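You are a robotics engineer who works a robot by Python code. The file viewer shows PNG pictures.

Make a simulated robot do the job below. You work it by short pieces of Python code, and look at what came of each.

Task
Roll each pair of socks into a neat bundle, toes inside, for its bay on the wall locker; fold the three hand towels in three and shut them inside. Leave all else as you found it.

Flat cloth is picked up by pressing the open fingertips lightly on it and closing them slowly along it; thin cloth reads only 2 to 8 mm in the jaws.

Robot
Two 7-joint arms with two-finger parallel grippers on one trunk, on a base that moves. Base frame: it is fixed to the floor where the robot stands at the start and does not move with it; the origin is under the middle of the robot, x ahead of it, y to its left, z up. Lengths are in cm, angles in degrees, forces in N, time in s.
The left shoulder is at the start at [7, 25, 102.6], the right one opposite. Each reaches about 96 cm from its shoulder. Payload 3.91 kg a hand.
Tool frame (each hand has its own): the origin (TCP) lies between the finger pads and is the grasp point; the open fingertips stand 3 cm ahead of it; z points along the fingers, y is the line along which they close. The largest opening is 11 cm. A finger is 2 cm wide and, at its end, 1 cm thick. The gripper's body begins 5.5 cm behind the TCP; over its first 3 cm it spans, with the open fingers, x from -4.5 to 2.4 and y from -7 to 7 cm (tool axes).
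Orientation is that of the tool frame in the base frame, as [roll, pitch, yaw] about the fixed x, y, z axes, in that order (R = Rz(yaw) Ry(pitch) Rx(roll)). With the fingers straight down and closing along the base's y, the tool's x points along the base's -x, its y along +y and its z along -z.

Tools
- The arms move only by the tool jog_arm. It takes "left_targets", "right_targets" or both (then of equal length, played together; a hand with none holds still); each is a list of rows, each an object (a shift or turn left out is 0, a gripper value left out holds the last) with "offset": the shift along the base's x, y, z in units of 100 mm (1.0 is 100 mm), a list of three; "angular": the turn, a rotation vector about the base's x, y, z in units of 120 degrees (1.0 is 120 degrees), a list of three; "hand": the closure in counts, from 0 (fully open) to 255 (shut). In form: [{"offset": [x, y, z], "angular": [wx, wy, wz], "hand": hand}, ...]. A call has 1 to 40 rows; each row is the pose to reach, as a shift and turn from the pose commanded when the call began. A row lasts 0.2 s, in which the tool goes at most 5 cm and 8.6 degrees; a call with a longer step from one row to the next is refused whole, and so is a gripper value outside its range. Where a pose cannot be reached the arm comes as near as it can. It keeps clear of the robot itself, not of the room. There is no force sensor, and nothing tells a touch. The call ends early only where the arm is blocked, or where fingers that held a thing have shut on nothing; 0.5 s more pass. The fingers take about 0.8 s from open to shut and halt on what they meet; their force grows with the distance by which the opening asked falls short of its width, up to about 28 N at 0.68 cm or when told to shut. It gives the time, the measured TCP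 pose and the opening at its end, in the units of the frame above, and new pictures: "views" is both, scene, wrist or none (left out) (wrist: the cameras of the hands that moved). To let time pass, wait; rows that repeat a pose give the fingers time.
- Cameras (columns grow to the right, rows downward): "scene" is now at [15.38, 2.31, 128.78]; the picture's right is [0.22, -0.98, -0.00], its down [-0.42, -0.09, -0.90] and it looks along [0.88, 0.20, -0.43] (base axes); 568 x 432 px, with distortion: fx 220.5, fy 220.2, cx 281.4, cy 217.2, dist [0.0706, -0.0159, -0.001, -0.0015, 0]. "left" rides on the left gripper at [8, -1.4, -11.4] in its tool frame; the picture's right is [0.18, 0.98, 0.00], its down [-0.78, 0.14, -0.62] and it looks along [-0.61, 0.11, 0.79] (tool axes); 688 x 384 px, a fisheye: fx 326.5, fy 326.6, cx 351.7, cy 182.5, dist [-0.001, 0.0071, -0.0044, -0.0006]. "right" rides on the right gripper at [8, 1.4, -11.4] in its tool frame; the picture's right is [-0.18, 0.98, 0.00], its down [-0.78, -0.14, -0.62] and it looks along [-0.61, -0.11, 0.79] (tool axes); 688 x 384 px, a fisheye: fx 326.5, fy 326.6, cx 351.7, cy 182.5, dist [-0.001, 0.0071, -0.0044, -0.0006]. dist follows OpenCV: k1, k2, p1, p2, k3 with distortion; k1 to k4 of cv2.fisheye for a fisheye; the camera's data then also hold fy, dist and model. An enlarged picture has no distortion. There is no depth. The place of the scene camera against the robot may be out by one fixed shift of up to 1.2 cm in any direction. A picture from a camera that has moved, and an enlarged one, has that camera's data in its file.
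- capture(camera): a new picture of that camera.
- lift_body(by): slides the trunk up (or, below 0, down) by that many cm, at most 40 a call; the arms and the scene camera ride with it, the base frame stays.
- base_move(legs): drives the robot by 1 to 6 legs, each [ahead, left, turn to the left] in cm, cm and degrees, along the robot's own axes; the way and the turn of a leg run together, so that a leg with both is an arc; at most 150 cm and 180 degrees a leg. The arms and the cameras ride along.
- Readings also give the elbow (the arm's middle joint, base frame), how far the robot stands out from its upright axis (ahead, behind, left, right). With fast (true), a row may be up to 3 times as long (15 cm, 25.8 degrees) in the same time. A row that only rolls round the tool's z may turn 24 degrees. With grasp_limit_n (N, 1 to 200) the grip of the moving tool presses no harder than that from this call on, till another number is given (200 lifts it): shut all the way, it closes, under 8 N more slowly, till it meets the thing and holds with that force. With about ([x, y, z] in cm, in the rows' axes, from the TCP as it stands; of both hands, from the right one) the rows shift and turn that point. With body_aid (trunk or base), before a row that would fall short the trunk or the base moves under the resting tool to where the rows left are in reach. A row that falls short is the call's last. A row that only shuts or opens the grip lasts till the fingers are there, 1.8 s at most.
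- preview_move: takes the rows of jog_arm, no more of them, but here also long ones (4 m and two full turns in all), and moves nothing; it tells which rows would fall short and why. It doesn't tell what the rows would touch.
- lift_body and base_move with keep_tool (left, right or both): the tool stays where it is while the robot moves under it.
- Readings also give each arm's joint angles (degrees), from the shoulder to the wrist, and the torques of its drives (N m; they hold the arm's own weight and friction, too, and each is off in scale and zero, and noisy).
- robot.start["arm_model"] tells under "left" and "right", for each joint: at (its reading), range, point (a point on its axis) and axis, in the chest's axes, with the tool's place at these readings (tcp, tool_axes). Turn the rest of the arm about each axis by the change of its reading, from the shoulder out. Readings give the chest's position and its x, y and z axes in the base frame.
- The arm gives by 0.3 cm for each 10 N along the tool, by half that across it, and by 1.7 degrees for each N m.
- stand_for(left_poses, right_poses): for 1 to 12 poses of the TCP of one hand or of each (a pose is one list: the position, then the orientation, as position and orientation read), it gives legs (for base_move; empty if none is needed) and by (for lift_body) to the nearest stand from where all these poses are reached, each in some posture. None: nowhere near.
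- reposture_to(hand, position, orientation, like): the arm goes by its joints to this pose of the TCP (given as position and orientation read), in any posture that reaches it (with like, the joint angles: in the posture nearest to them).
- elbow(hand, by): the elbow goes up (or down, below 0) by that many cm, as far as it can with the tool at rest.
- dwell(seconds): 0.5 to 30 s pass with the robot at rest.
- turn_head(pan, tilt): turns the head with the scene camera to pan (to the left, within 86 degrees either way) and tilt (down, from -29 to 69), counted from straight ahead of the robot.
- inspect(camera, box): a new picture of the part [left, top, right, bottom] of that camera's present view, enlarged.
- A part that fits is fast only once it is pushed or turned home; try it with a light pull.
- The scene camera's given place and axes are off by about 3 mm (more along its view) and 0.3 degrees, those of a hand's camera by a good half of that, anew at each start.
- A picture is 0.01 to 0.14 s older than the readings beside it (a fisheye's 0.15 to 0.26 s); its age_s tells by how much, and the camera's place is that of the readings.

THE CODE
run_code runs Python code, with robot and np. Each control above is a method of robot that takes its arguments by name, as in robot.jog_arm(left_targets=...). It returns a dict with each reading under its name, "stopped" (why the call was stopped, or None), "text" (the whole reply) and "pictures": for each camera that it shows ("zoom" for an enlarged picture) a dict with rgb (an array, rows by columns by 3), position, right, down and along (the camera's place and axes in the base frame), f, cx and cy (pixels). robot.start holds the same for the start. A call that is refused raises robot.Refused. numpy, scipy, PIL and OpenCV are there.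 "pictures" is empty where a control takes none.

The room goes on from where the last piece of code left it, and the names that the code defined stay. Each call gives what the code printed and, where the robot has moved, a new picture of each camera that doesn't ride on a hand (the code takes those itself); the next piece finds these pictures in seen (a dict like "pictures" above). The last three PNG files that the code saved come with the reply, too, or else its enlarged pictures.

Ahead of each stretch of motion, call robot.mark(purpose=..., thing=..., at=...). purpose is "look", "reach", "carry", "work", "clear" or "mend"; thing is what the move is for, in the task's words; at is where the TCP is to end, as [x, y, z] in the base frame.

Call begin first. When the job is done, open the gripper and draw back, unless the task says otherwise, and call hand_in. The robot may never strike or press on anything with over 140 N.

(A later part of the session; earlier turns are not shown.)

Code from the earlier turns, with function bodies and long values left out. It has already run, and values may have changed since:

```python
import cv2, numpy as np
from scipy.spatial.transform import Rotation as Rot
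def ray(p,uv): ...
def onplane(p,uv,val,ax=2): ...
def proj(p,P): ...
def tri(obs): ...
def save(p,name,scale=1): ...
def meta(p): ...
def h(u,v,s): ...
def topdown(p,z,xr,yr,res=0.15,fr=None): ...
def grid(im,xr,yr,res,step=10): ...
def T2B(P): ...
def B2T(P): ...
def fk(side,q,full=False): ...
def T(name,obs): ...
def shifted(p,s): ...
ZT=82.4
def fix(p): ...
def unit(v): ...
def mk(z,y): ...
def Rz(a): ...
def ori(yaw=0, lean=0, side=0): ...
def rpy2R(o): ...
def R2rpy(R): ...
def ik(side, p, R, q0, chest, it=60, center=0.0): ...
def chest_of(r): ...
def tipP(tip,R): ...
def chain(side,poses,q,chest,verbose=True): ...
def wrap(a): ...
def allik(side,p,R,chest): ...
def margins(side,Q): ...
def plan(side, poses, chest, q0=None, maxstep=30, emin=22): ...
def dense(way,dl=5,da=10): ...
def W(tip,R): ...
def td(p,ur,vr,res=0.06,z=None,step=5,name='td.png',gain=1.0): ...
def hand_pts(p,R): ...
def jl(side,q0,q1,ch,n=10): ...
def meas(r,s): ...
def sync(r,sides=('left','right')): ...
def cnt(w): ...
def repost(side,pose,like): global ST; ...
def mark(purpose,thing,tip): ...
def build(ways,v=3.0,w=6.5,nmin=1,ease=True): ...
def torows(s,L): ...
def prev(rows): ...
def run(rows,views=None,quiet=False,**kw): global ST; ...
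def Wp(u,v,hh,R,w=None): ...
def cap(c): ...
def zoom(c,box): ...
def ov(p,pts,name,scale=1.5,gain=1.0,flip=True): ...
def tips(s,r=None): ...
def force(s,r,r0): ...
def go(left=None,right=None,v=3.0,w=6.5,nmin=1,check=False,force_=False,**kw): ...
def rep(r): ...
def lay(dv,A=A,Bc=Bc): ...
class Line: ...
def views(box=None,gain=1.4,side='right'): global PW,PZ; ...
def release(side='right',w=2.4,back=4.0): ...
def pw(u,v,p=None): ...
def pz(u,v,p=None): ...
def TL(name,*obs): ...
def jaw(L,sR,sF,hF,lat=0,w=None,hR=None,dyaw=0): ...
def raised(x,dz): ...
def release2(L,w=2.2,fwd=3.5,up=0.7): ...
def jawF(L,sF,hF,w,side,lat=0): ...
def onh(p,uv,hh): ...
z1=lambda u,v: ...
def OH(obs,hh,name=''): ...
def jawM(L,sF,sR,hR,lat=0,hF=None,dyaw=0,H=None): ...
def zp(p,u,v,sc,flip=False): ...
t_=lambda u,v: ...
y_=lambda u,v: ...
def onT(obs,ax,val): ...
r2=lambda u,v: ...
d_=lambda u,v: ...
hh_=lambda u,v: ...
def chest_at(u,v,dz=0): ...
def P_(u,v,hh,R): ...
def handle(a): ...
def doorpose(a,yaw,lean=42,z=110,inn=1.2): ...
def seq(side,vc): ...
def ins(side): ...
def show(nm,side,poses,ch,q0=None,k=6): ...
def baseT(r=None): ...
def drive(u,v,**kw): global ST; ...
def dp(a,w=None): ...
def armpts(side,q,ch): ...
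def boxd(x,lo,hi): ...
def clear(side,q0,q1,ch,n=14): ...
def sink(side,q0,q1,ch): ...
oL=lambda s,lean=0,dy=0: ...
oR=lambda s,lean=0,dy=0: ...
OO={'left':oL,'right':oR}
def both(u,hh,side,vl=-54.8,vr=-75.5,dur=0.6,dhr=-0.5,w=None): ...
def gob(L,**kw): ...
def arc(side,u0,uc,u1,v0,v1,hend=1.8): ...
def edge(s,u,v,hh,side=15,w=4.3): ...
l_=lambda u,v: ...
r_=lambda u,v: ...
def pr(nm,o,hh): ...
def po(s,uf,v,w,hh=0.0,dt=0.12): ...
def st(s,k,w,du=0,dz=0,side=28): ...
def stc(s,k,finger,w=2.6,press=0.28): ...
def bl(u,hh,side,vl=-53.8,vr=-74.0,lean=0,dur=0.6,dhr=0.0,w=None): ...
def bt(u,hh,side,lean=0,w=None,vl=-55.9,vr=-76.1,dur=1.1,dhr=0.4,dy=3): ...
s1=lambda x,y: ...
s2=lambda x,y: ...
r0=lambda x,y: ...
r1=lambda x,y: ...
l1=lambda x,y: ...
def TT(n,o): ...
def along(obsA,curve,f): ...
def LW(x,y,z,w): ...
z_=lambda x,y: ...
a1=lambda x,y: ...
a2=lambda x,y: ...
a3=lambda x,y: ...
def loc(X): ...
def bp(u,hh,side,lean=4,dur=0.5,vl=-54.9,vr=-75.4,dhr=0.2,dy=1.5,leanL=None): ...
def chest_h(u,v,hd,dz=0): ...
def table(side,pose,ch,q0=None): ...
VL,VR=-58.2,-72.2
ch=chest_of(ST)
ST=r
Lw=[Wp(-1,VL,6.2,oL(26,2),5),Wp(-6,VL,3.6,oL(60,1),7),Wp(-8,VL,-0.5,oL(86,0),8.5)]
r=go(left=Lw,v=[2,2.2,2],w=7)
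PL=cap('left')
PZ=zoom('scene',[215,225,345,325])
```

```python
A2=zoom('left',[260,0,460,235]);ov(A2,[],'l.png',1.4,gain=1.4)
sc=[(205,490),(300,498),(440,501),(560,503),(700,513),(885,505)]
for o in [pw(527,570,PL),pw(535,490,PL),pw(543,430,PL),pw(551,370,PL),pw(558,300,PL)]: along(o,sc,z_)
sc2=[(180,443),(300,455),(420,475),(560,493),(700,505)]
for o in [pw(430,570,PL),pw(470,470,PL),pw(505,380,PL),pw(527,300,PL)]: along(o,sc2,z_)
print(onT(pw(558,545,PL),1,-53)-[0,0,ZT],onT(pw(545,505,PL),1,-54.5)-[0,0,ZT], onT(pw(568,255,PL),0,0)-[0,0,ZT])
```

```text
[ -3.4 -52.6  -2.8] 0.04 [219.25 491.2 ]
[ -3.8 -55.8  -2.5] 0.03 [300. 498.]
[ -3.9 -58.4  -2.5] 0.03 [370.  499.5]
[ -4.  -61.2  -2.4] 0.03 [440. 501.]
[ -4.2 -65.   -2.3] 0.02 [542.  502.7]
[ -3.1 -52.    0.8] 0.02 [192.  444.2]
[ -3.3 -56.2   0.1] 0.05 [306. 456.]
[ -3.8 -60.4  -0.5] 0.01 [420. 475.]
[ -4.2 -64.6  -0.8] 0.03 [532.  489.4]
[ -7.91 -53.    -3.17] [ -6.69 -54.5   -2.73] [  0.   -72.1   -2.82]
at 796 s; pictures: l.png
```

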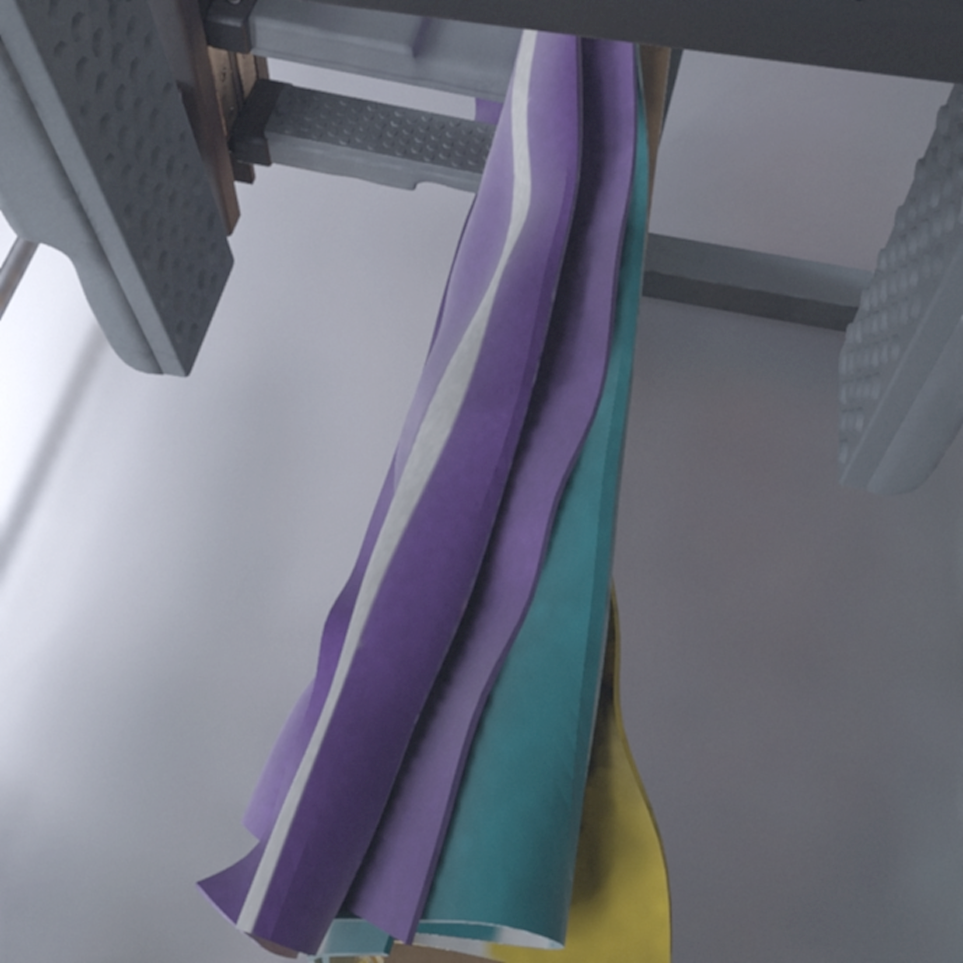

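```python
pL,RL=meas(ST,'left');tipL=pL+3*RL[:,2]
up=RL[:,1]*np.sign(RL[2,1])
print('told upper tip',np.round(tipL+4.24*up-[0,0,ZT],2),np.round(tipL+5.0*up-[0,0,ZT],2),'seen',np.round(onT(z_(346,531),2,ZT+4.3)-[0,0,ZT],2))
for x,y in[(60,376),(60,382),(960,366),(960,372)]: print(np.round(onT(z_(x,y),2,ZT),2))
print(onT(z_(60,407),0,0)-[0,0,ZT])
def lf(s,ul,v,hl,side,w,lean=0,roll=0):
    R=OO[s](side,lean)
    if roll: R=Rot.from_rotvec(R[:,2]*np.radians(roll)).as_matrix()@R
    up=R[:,1]*np.sign(R[2,1]);c=np.array([ul,v,ZT+hl])+up*max(w,0.8)/2
    return (tipP(c,R),R,w)
Lw=[lf('left',-5,VL,-4.6,96,7.6),lf('left',-0.7,VL,-3.6,102,7.0)]
Lw2=[lf('left',-0.7,VL,-0.1,100,3.6),lf('left',-0.65,VL,0.0,96,0)]
go(left=Lw+Lw2,v=1.2,w=4,check=True)
```

```text
told upper tip [ -7.83 -58.33   3.73] [ -7.78 -58.33   4.48] seen [ -7.76 -58.25   4.3 ]
[  0.12 -46.38  82.4 ]
[ -0.13 -46.42  82.4 ]
[  0.21 -81.41  82.4 ]
[ -0.05 -81.37  82.4 ]
[ -0.   -45.89  -2.51]
preview(9 rows): every row is in reach
at 796 s; pictures: scene
```

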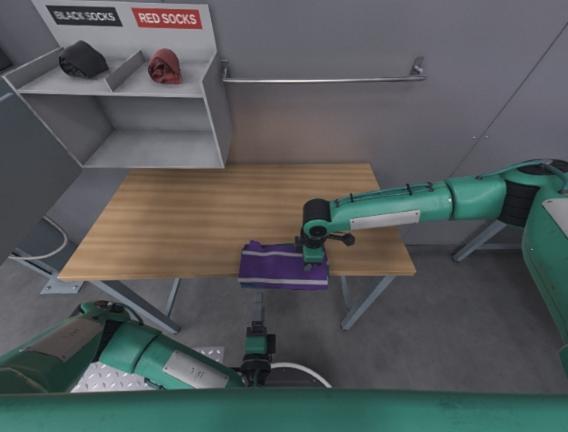

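```python
mark('reach','stack of hand towels',(-0.7,VL,ZT+0.5))
r=go(left=Lw+Lw2[:1],v=[1.5,1.2,0.5],w=4,nmin=[1,1,6])
PL=cap('left');ov(PL,[],'l.png',gain=1.5)
PZ=zoom('scene',[215,225,345,325]);ov(PZ,[],'z.png',1.8,gain=1.3,flip=False);
```

```text
L tip [ -1.08 -58.25   1.66] err [-0.07 -0.05 -0.02] 0.2 w 3.58 q [28, 28, -102, 107, -76, -98, 14]
R tip [  3.07 -72.28   0.64] err [-0.12 -0.09  0.14] 0.2 w 3.01 q [80, 29, -108, 110, 74, -70, -6]
t 798.9 stopped None
at 799 s; pictures: scene, l.png, z.png
```

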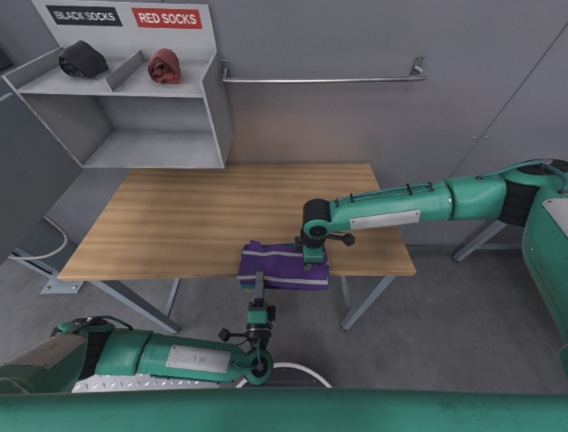

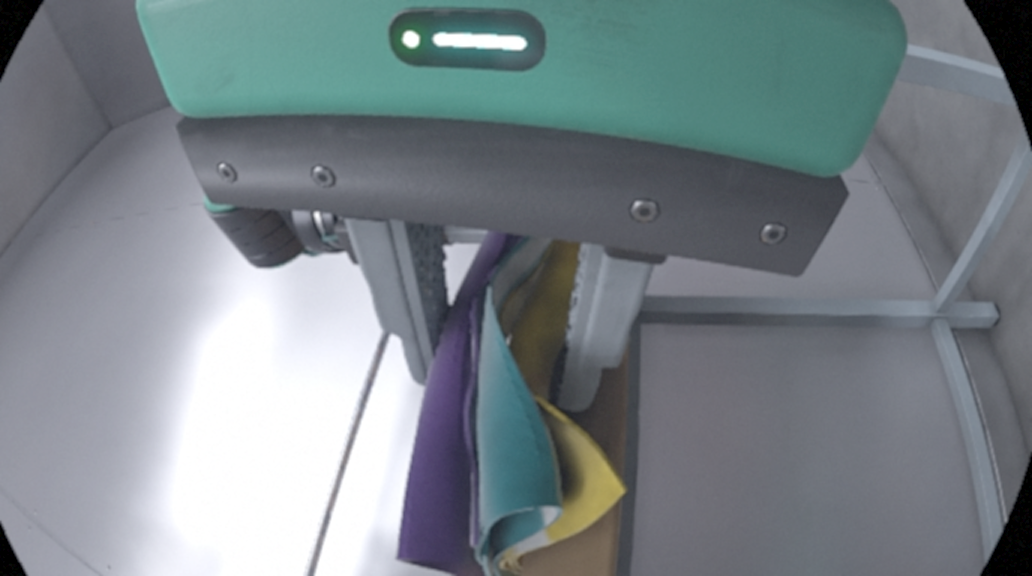

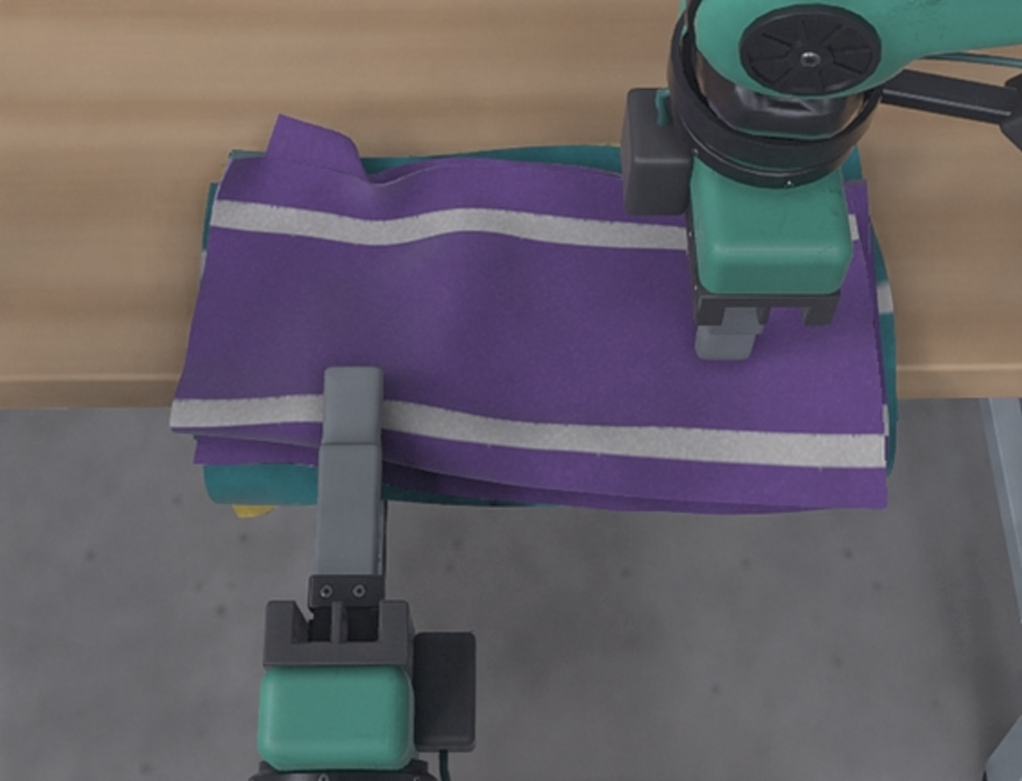

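```python
A2=zoom('left',[250,0,440,235]);ov(A2,[],'l.png',1.5,gain=1.9);
```

```text
at 799 s; pictures: l.png
```

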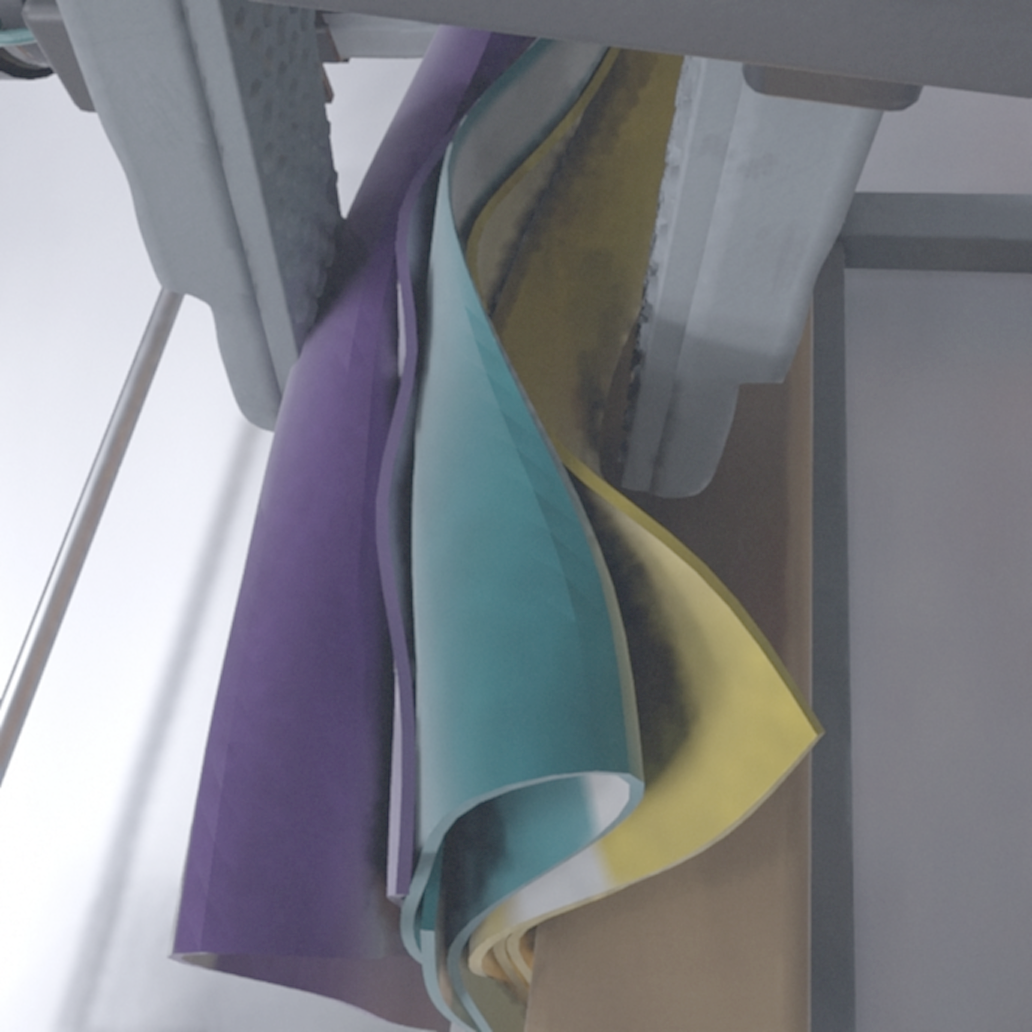

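```python
mark('work','stack of hand towels',(-0.7,VL,ZT+0.5))
r=go(left=[lf('left',-0.65,VL,0.0,95,0)],nmin=5)
PL=cap('left');ov(PL,[],'l.png',gain=1.5)
PZ=zoom('scene',[215,225,345,325]);ov(PZ,[],'z.png',1.8,gain=1.3,flip=False);
print(B2T(r['right_elbow']))
```

```text
L tip [ -0.77 -58.25   0.46] err [-0.09 -0.05  0.05] 0.2 w 0.68 q [28, 28, -101, 108, -71, -96, 13]
R tip [  3.06 -72.27   0.65] err [-0.14 -0.08  0.15] 0.2 w 3.01 q [80, 29, -108, 110, 74, -70, -6]
t 800.4 stopped None
[  -2.4  -107.81  117.  ]
at 801 s; pictures: scene, l.png, z.png
```

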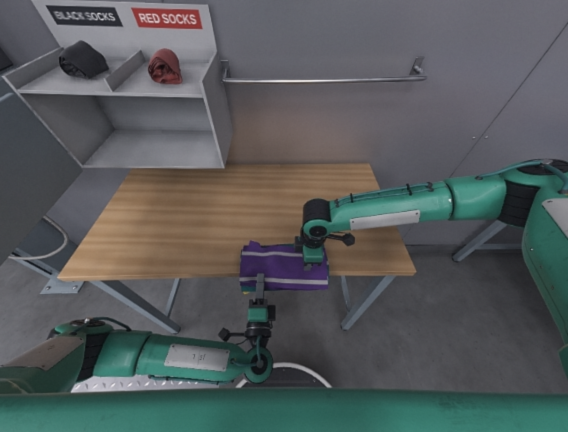

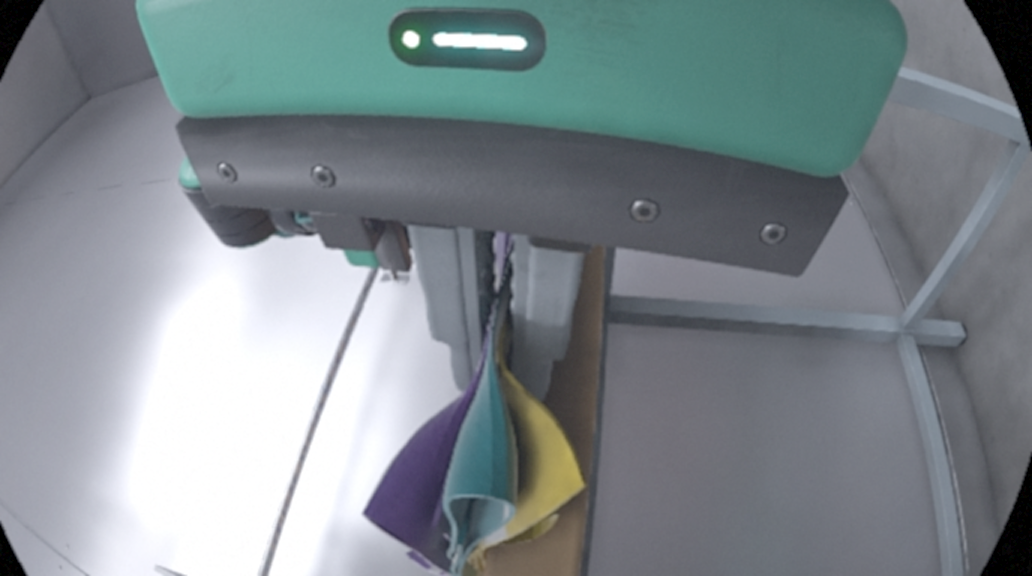

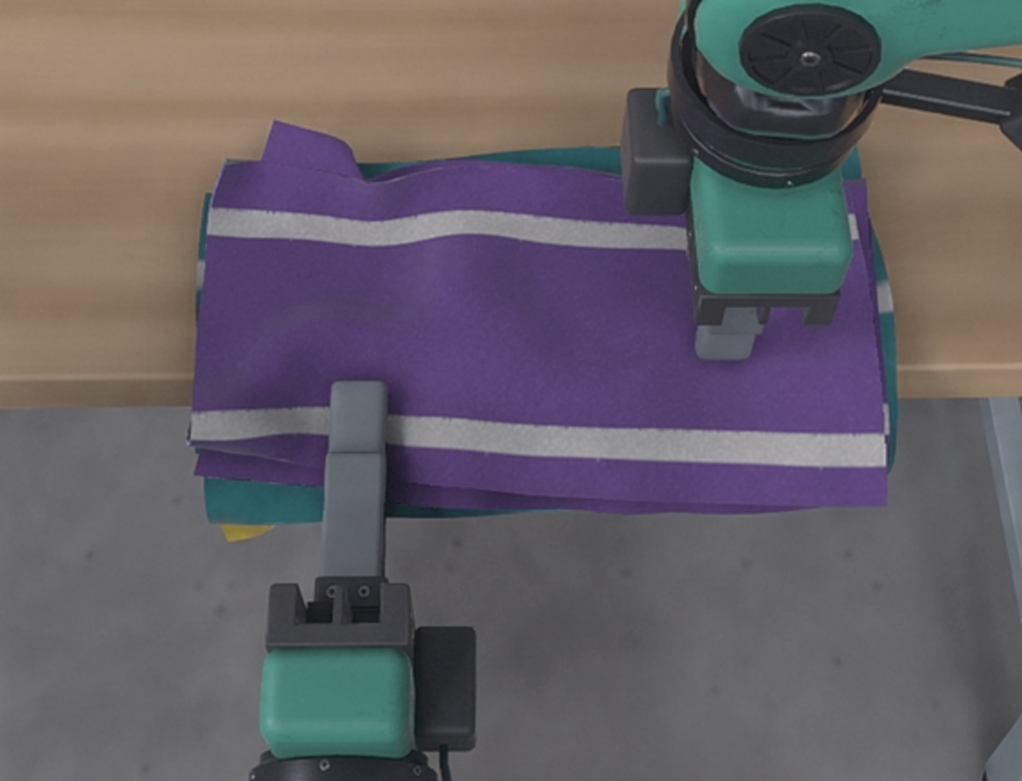

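```python
VR=-72.5
mark('reach','stack of hand towels',(-0.7,VR,ZT+0.5))
r=go(right=[Wp(3.1,-72.3,4.5,oR(3,2),3.2)],v=1.3,quiet=True)
r=robot.elbow(hand='right',by=-17);ST=r;print(B2T(r['right_elbow']))
Rw=[Wp(-1,VR,6.2,oR(26,2),5),Wp(-6,VR,3.6,oR(60,1),7),Wp(-7.5,VR,-0.6,oR(88,0),7.8)]
r=go(right=Rw,v=[2,2.2,2],w=7);print(B2T(r['right_elbow']))
PR=cap('right');ov(PR,[],'r.png',gain=1.5)
PZ=zoom('scene',[225,225,355,325]);ov(PZ,[],'z.png',1.8,gain=1.3,flip=False);
```

```text
[  -8.58 -108.22  103.01]
L tip [ -0.77 -58.25   0.45] err [-0.09 -0.05  0.04] 0.2 w 0.68 q [28, 28, -101, 108, -71, -96, 13]
R tip [ -7.52 -72.58  -0.61] err [-0.02 -0.07 -0.01] 0.3 w 7.79 q [25, 29, -107, 114, -69, -101, 10]
t 807.6 stopped None
[ -22.91 -107.97   90.99]
at 808 s; pictures: scene, r.png, z.png
```

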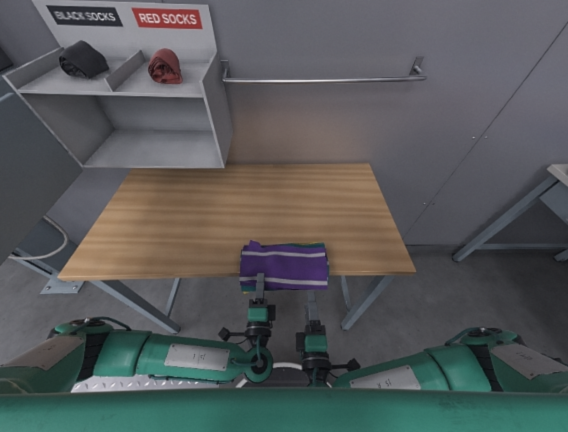

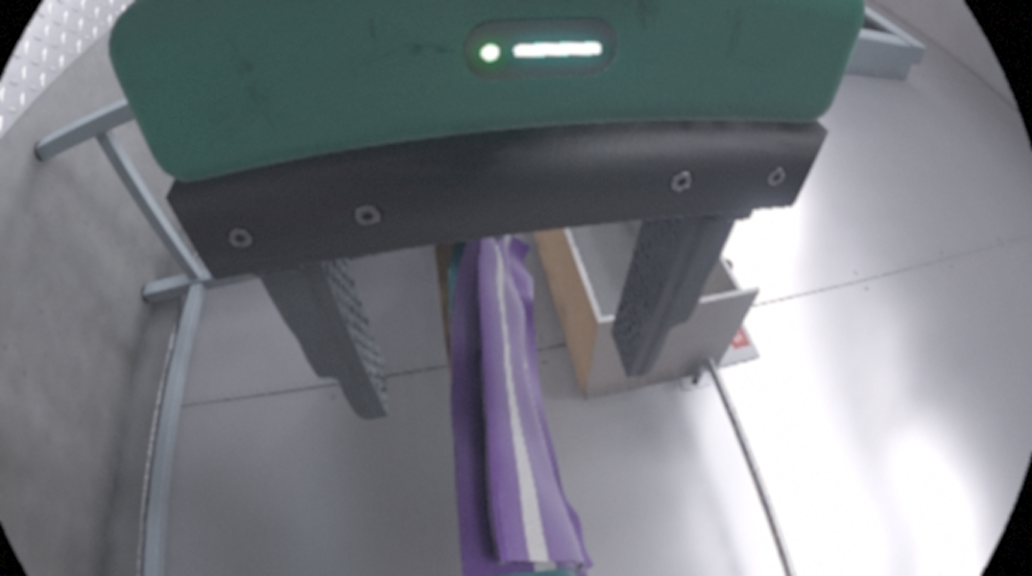

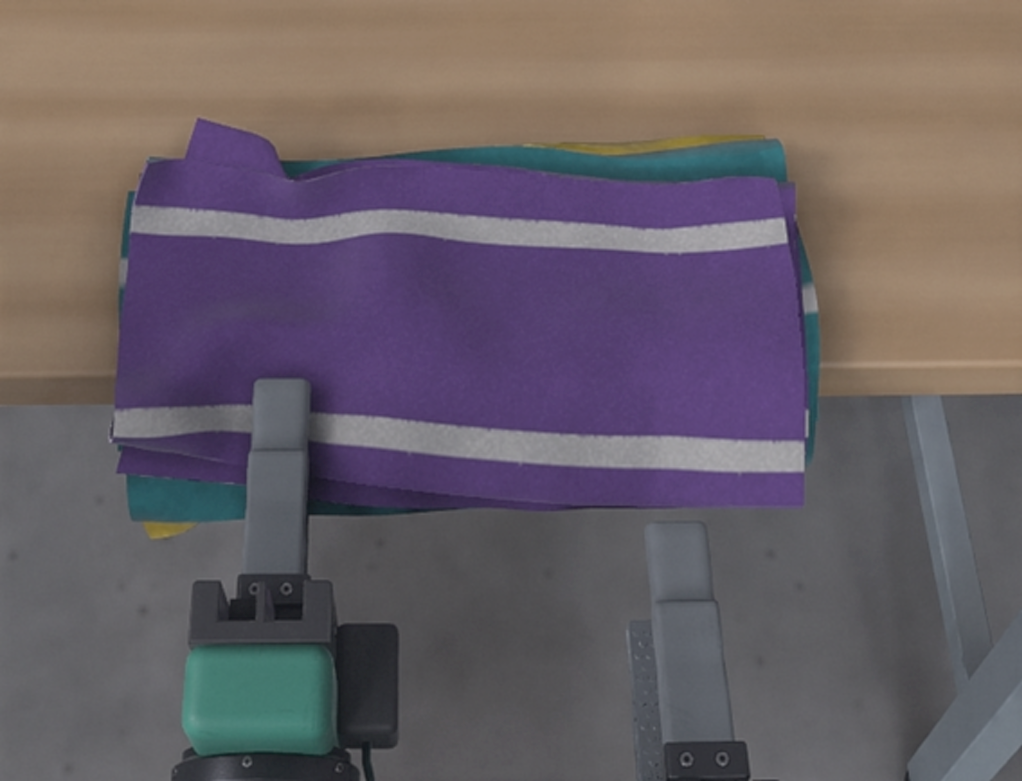

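```python
pR,RR=meas(ST,'right');tipR=pR+3*RR[:,2];up=RR[:,1]*np.sign(RR[2,1])
told=tipR+4.5*up;seen_=onT(z_(676,522),2,told[2]);print(np.round(told,2),np.round(seen_,2))
print('lowest',onT(pw(455,400,PR),0,-4.0)-[0,0,ZT],onT(pw(460,540,PR),0,-4.0)-[0,0,ZT])
du=float(np.clip(told[0]-seen_[0],-0.4,0.4))
ul=-0.6+du
Rw=[lf('right',-5,VR,-4.9,96,7.8),lf('right',ul,VR,-4.0,102,7.2),lf('right',ul,VR,-0.1,100,3.6)]
r=go(right=Rw,v=[1.5,1.2,0.5],w=4,nmin=[1,1,6])
PR=cap('right');ov(PR,[],'r.png',gain=1.7)
PZ=zoom('scene',[225,225,355,325]);ov(PZ,[],'z.png',1.8,gain=1.3,flip=False)
A2=zoom('right',[250,0,440,235]);ov(A2,[],'r2.png',1.5,gain=1.9);
```

```text
[ -7.37 -72.55  86.28] [ -7.53 -72.23  86.28]
lowest [ -4.   -71.7   -2.41] [ -4.   -77.39  -3.  ]
L tip [ -0.75 -58.25   0.45] err [-0.07 -0.05  0.04] 0.2 w 0.68 q [28, 28, -101, 108, -71, -96, 13]
R tip [ -0.8  -72.54   1.68] err [-0.05 -0.04  0.02] 0.3 w 3.62 q [28, 29, -101, 107, -76, -96, 14]
t 812.9 stopped None
at 814 s; pictures: scene, r.png, z.png, r2.png
```

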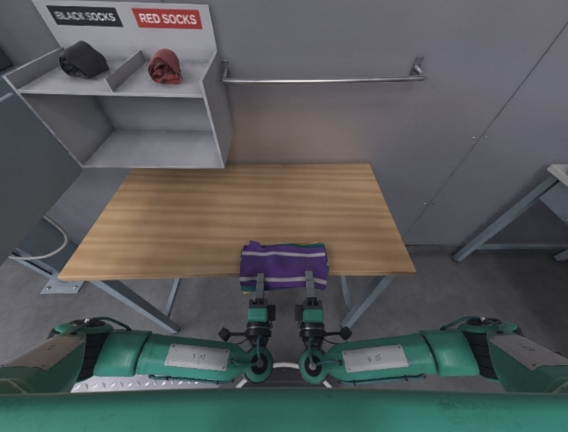

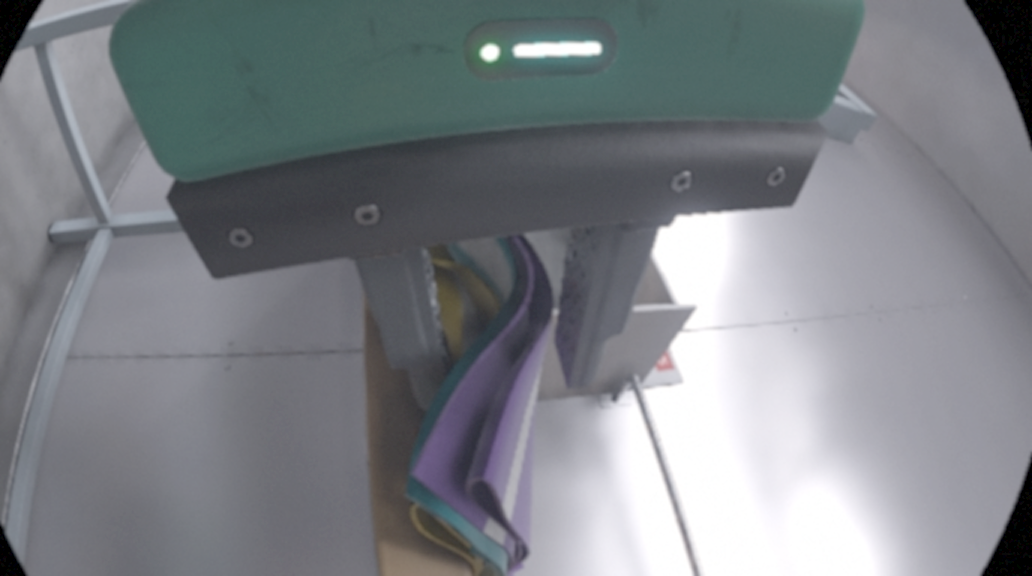

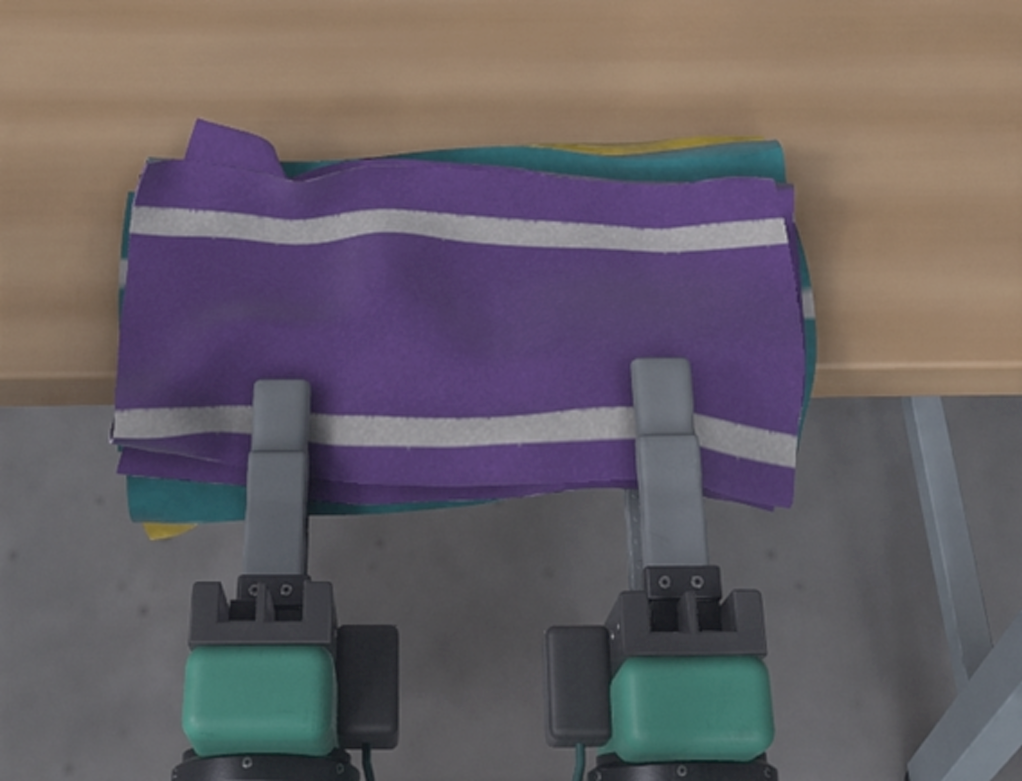

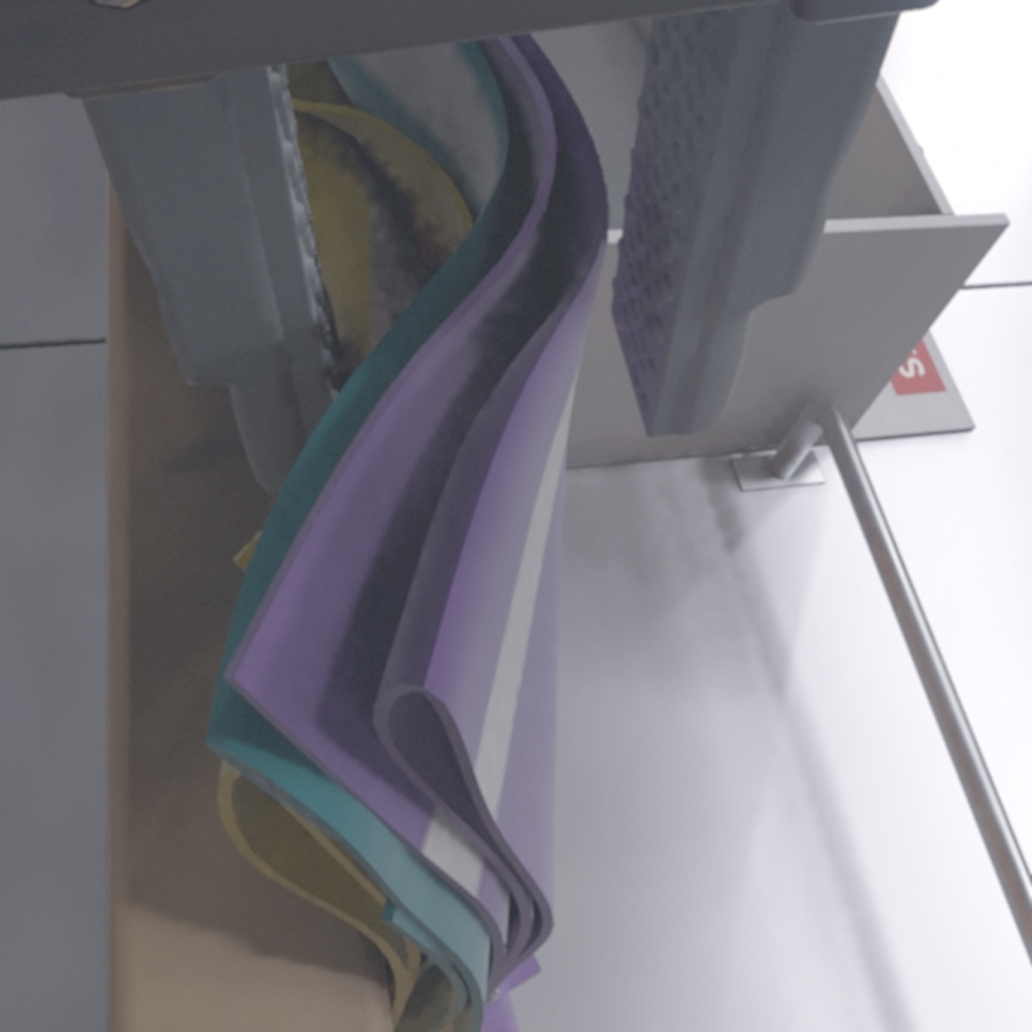

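```python
mark('work','stack of hand towels',(-0.5,VR,ZT+0.5))
r=go(right=[lf('right',ul+0.05,VR,0.0,95,0)],nmin=5,quiet=True);print(r['right_width'])
def hp(u,vc,hh,side,half=7.0,roll=0,w=None,du=0.25):
    out=[]
    for s,sg in(('left',1),('right',-1)):
        R=OO[s](side);R=Rot.from_rotvec(R[:,2]*np.radians(roll*sg)).as_matrix()@R
        out.append(Wp(u-sg*du/2,vc+sg*half,hh,R,w))
    return out
x=hp(0,-65.35,5,100,6.8,10);print('outer direction of left hand (should point up a little)',x[0][1][:,0].round(2),x[1][1][:,0].round(2))
if r['right_width']>0.5:
    mark('carry','stack of hand towels',(-0.5,-58.5,ZT+12))
    r=gob([hp(-0.6,-65.35,2.5,98,7.05,4),hp(-0.3,-65.35,7,100,6.85,9),hp(0,-65.35,12,100,6.8,10)],v=[0.7,1.0,1.2],w=3)
PL=cap('left');ov(PL,[],'l.png',gain=1.5)
PR=cap('right');ov(PR,[],'r.png',gain=1.7)
PZ=zoom('scene',[215,190,355,310]);ov(PZ,[],'z.png',1.8,gain=1.3,flip=False);
```

```text
0.65
outer direction of left hand (should point up a little) [-0.03  0.98  0.17] [-0.03 -0.98  0.17]
L tip [ -0.22 -58.57  11.94] err [-0.1  -0.01 -0.05] 0.4 w 0.68 q [34, 30, -100, 122, -71, -99, -9]
R tip [  0.06 -72.23  12.01] err [-0.07 -0.07  0.01] 0.3 w 0.65 q [34, 31, -99, 122, -71, -97, -9]
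t 818.2 stopped None
at 819 s; pictures: scene, l.png, r.png, z.png
```

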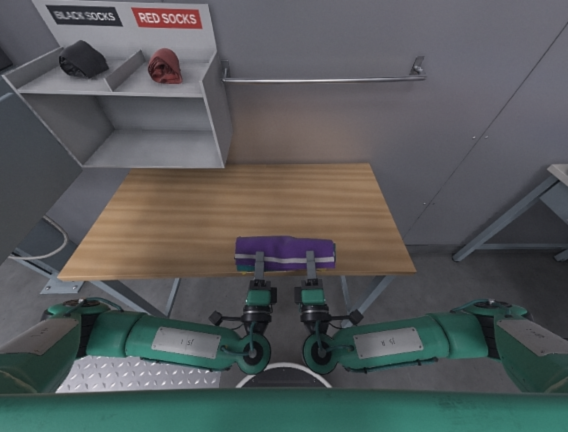

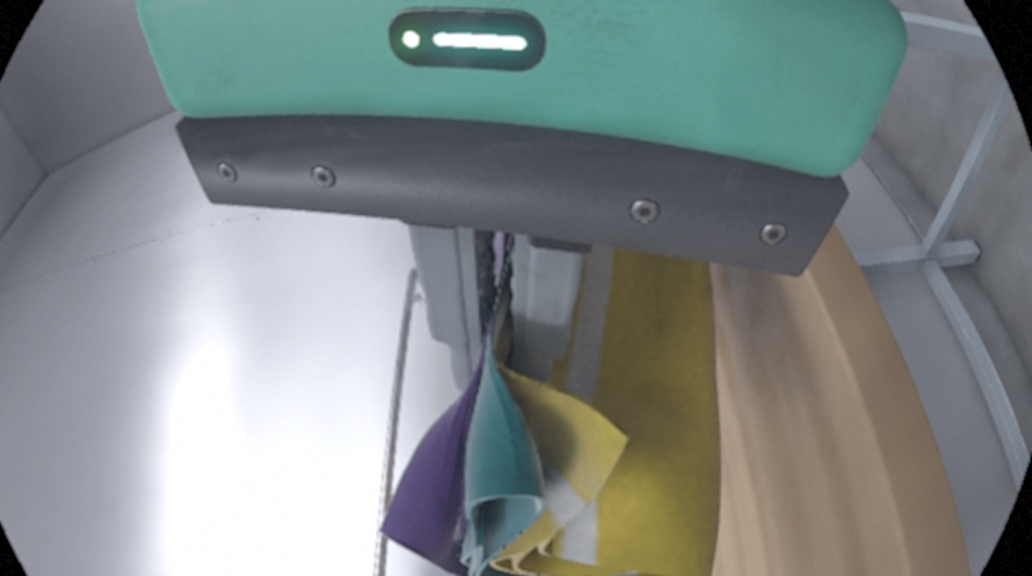

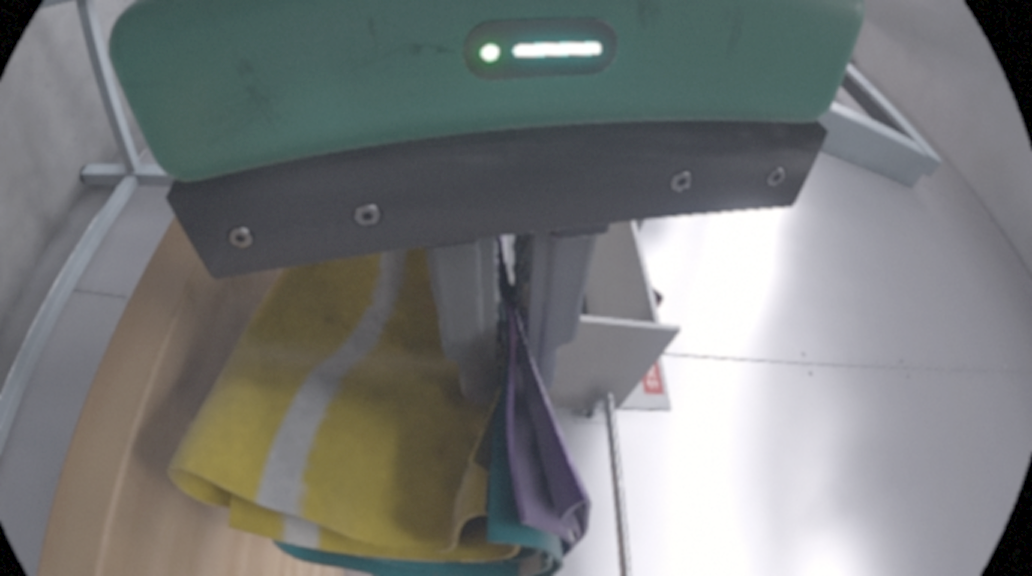

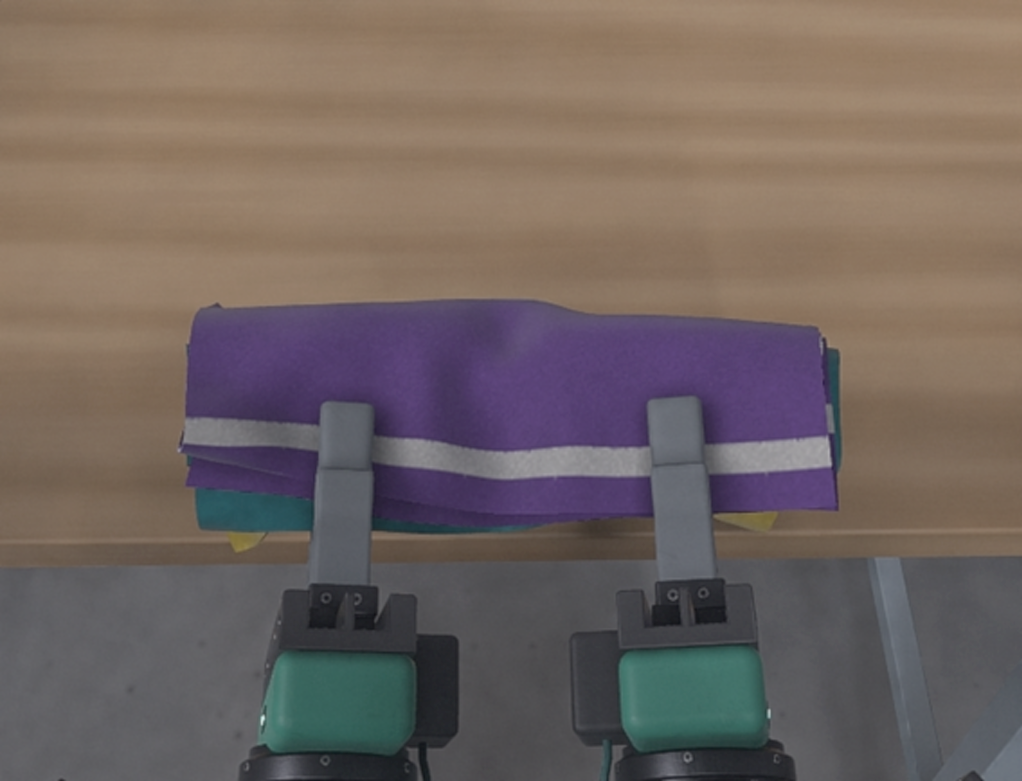

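```python
for v_ in(-77,-78): print('yellow fold R',onT(pw(172,472,PR),1,v_)-[0,0,ZT],'mid hem',onT(pw(232,522,PR),1,v_-1)-[0,0,ZT],'teal',onT(pw(277,545,PR),1,v_-0.5)-[0,0,ZT])
ln=[(172,472),(215,375),(280,265)]
for o in [pw(716,572,PL),pw(721,470,PL),pw(716,370,PL),pw(712,270,PL)]: along(o,ln,lambda x,y:pw(x,y,PR))
B1=zoom('right',[380,0,640,200]);ov(B1,[],'r.png',1.3,gain=1.7)
B2=zoom('left',[150,0,400,150]);ov(B2,[],'l.png',1.3,gain=1.7)
LK=zoom('scene',[0,70,240,190]);ov(LK,[],'z.png',2,gain=1.2,flip=False);
```

```text
yellow fold R [  1.18 -77.     1.29] mid hem [  2.49 -78.     3.31] teal [ 10.82 -77.5    2.73]
yellow fold R [ -3.23 -78.     3.7 ] mid hem [ -4.27 -79.     5.87] teal [  2.38 -78.5    5.05]
[ 18.5 -53.5  -1.5] 2.85 [280. 265.]
[ 12.6 -58.6  -0.1] 1.72 [280. 265.]
[  7.9 -62.5   1.2] 0.99 [280. 265.]
[  3.9 -65.7   2.1] 0.21 [280. 265.]
at 822 s; pictures: r.png, l.png, z.png
```

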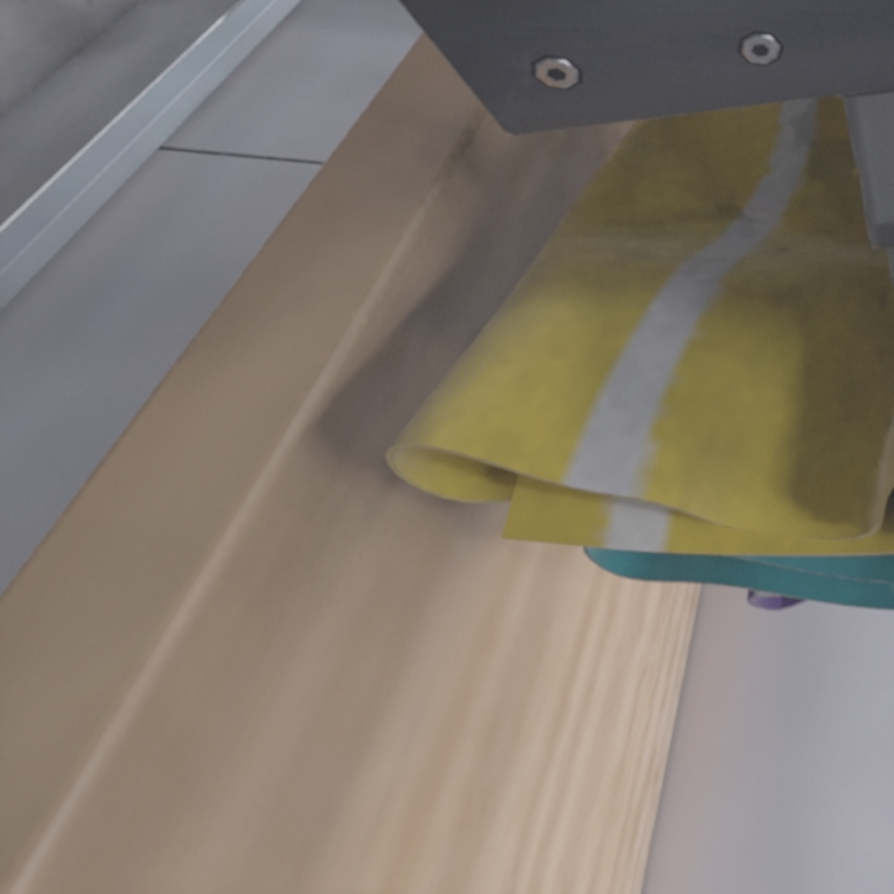

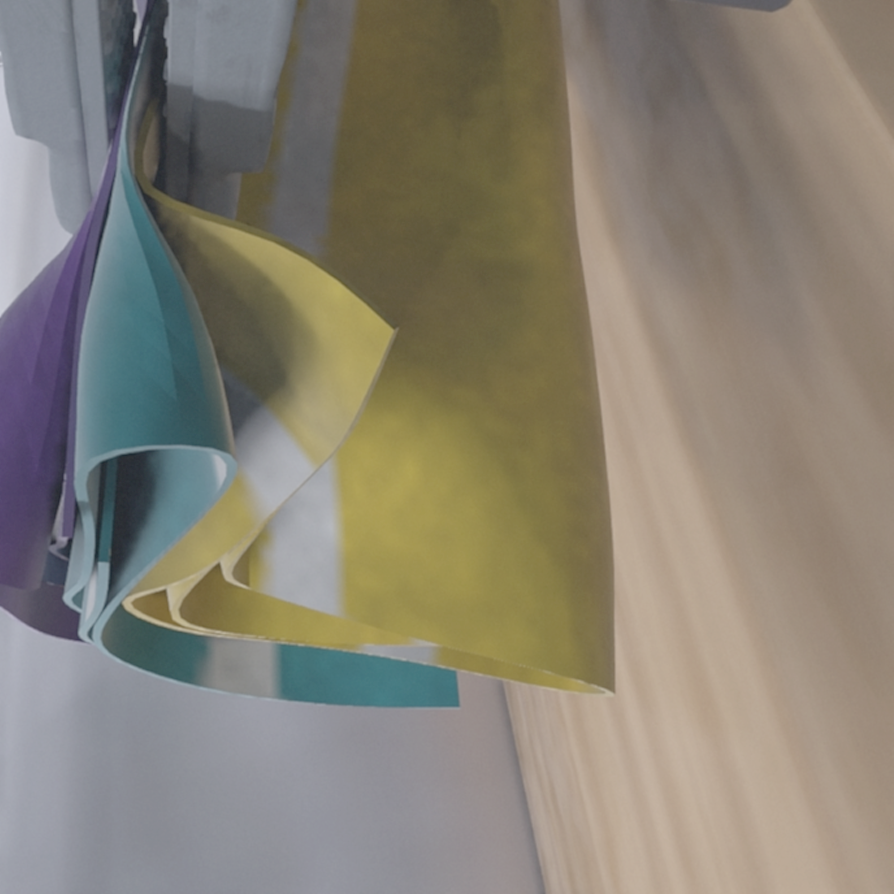

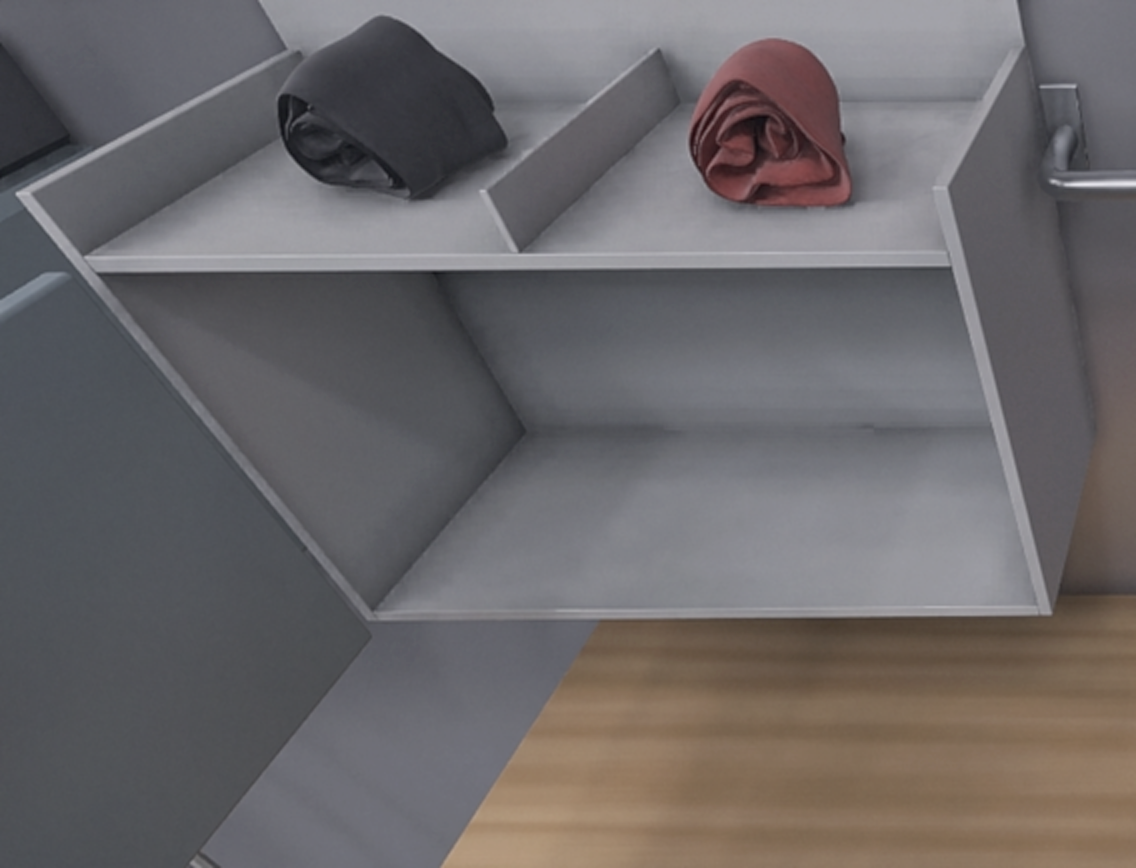

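```python
k2=lambda x,y:zp(LK,x,y,2)
for nm,o in dict(floorL=k2(380,611),floorR=k2(1038,606),botR=k2(1052,614),ceilL=k2(100,273),ceilR=k2(949,266),topR=k2(947,252),tipR=k2(940,188),tipL=k2(24,193)).items(): print(nm,np.round(onT(o,0,31.6),2))
print('back corner',onT(k2(526,430),2,98.2),onT(k2(875,427),2,98.2),'outer back bottom',onT(k2(1096,432),2,97.5))
print('door hinge bottom',onT(k2(371,636),2,97.5),'door bottom',onT(k2(195,857),2,97.5),'door top',onT(k2(71,274),2,120.8),onT(k2(0,320),2,120.8),onT(k2(48,272),2,120.8))
PS=cap('scene');ov(PS,[(-16,-2,97.5),(-16,-2,120.8),(0,-1.5,97.5),(10,-1,97.5)],'s.png',2,flip=False);
```

```text
floorL [31.6  -0.21 98.05]
floorR [ 31.6  -44.25  98.14]
botR [ 31.6  -45.05  97.47]
ceilL [ 31.6    0.2  119.77]
ceilR [ 31.6  -44.09 119.95]
topR [ 31.6  -44.17 120.64]
tipR [ 31.6  -44.63 123.65]
tipL [ 31.6    0.75 123.58]
back corner [54.59  0.34 98.2 ] [ 54.79 -27.44  98.2 ] outer back bottom [ 55.11 -44.99  97.5 ]
door hinge bottom [29.66 -0.29 97.5 ] door bottom [10.48 -0.92 97.5 ] door top [ 28.99  -1.03 120.8 ] [ 23.97  -1.24 120.8 ] [ 29.23   0.29 120.8 ]
at 824 s; pictures: s.png
```

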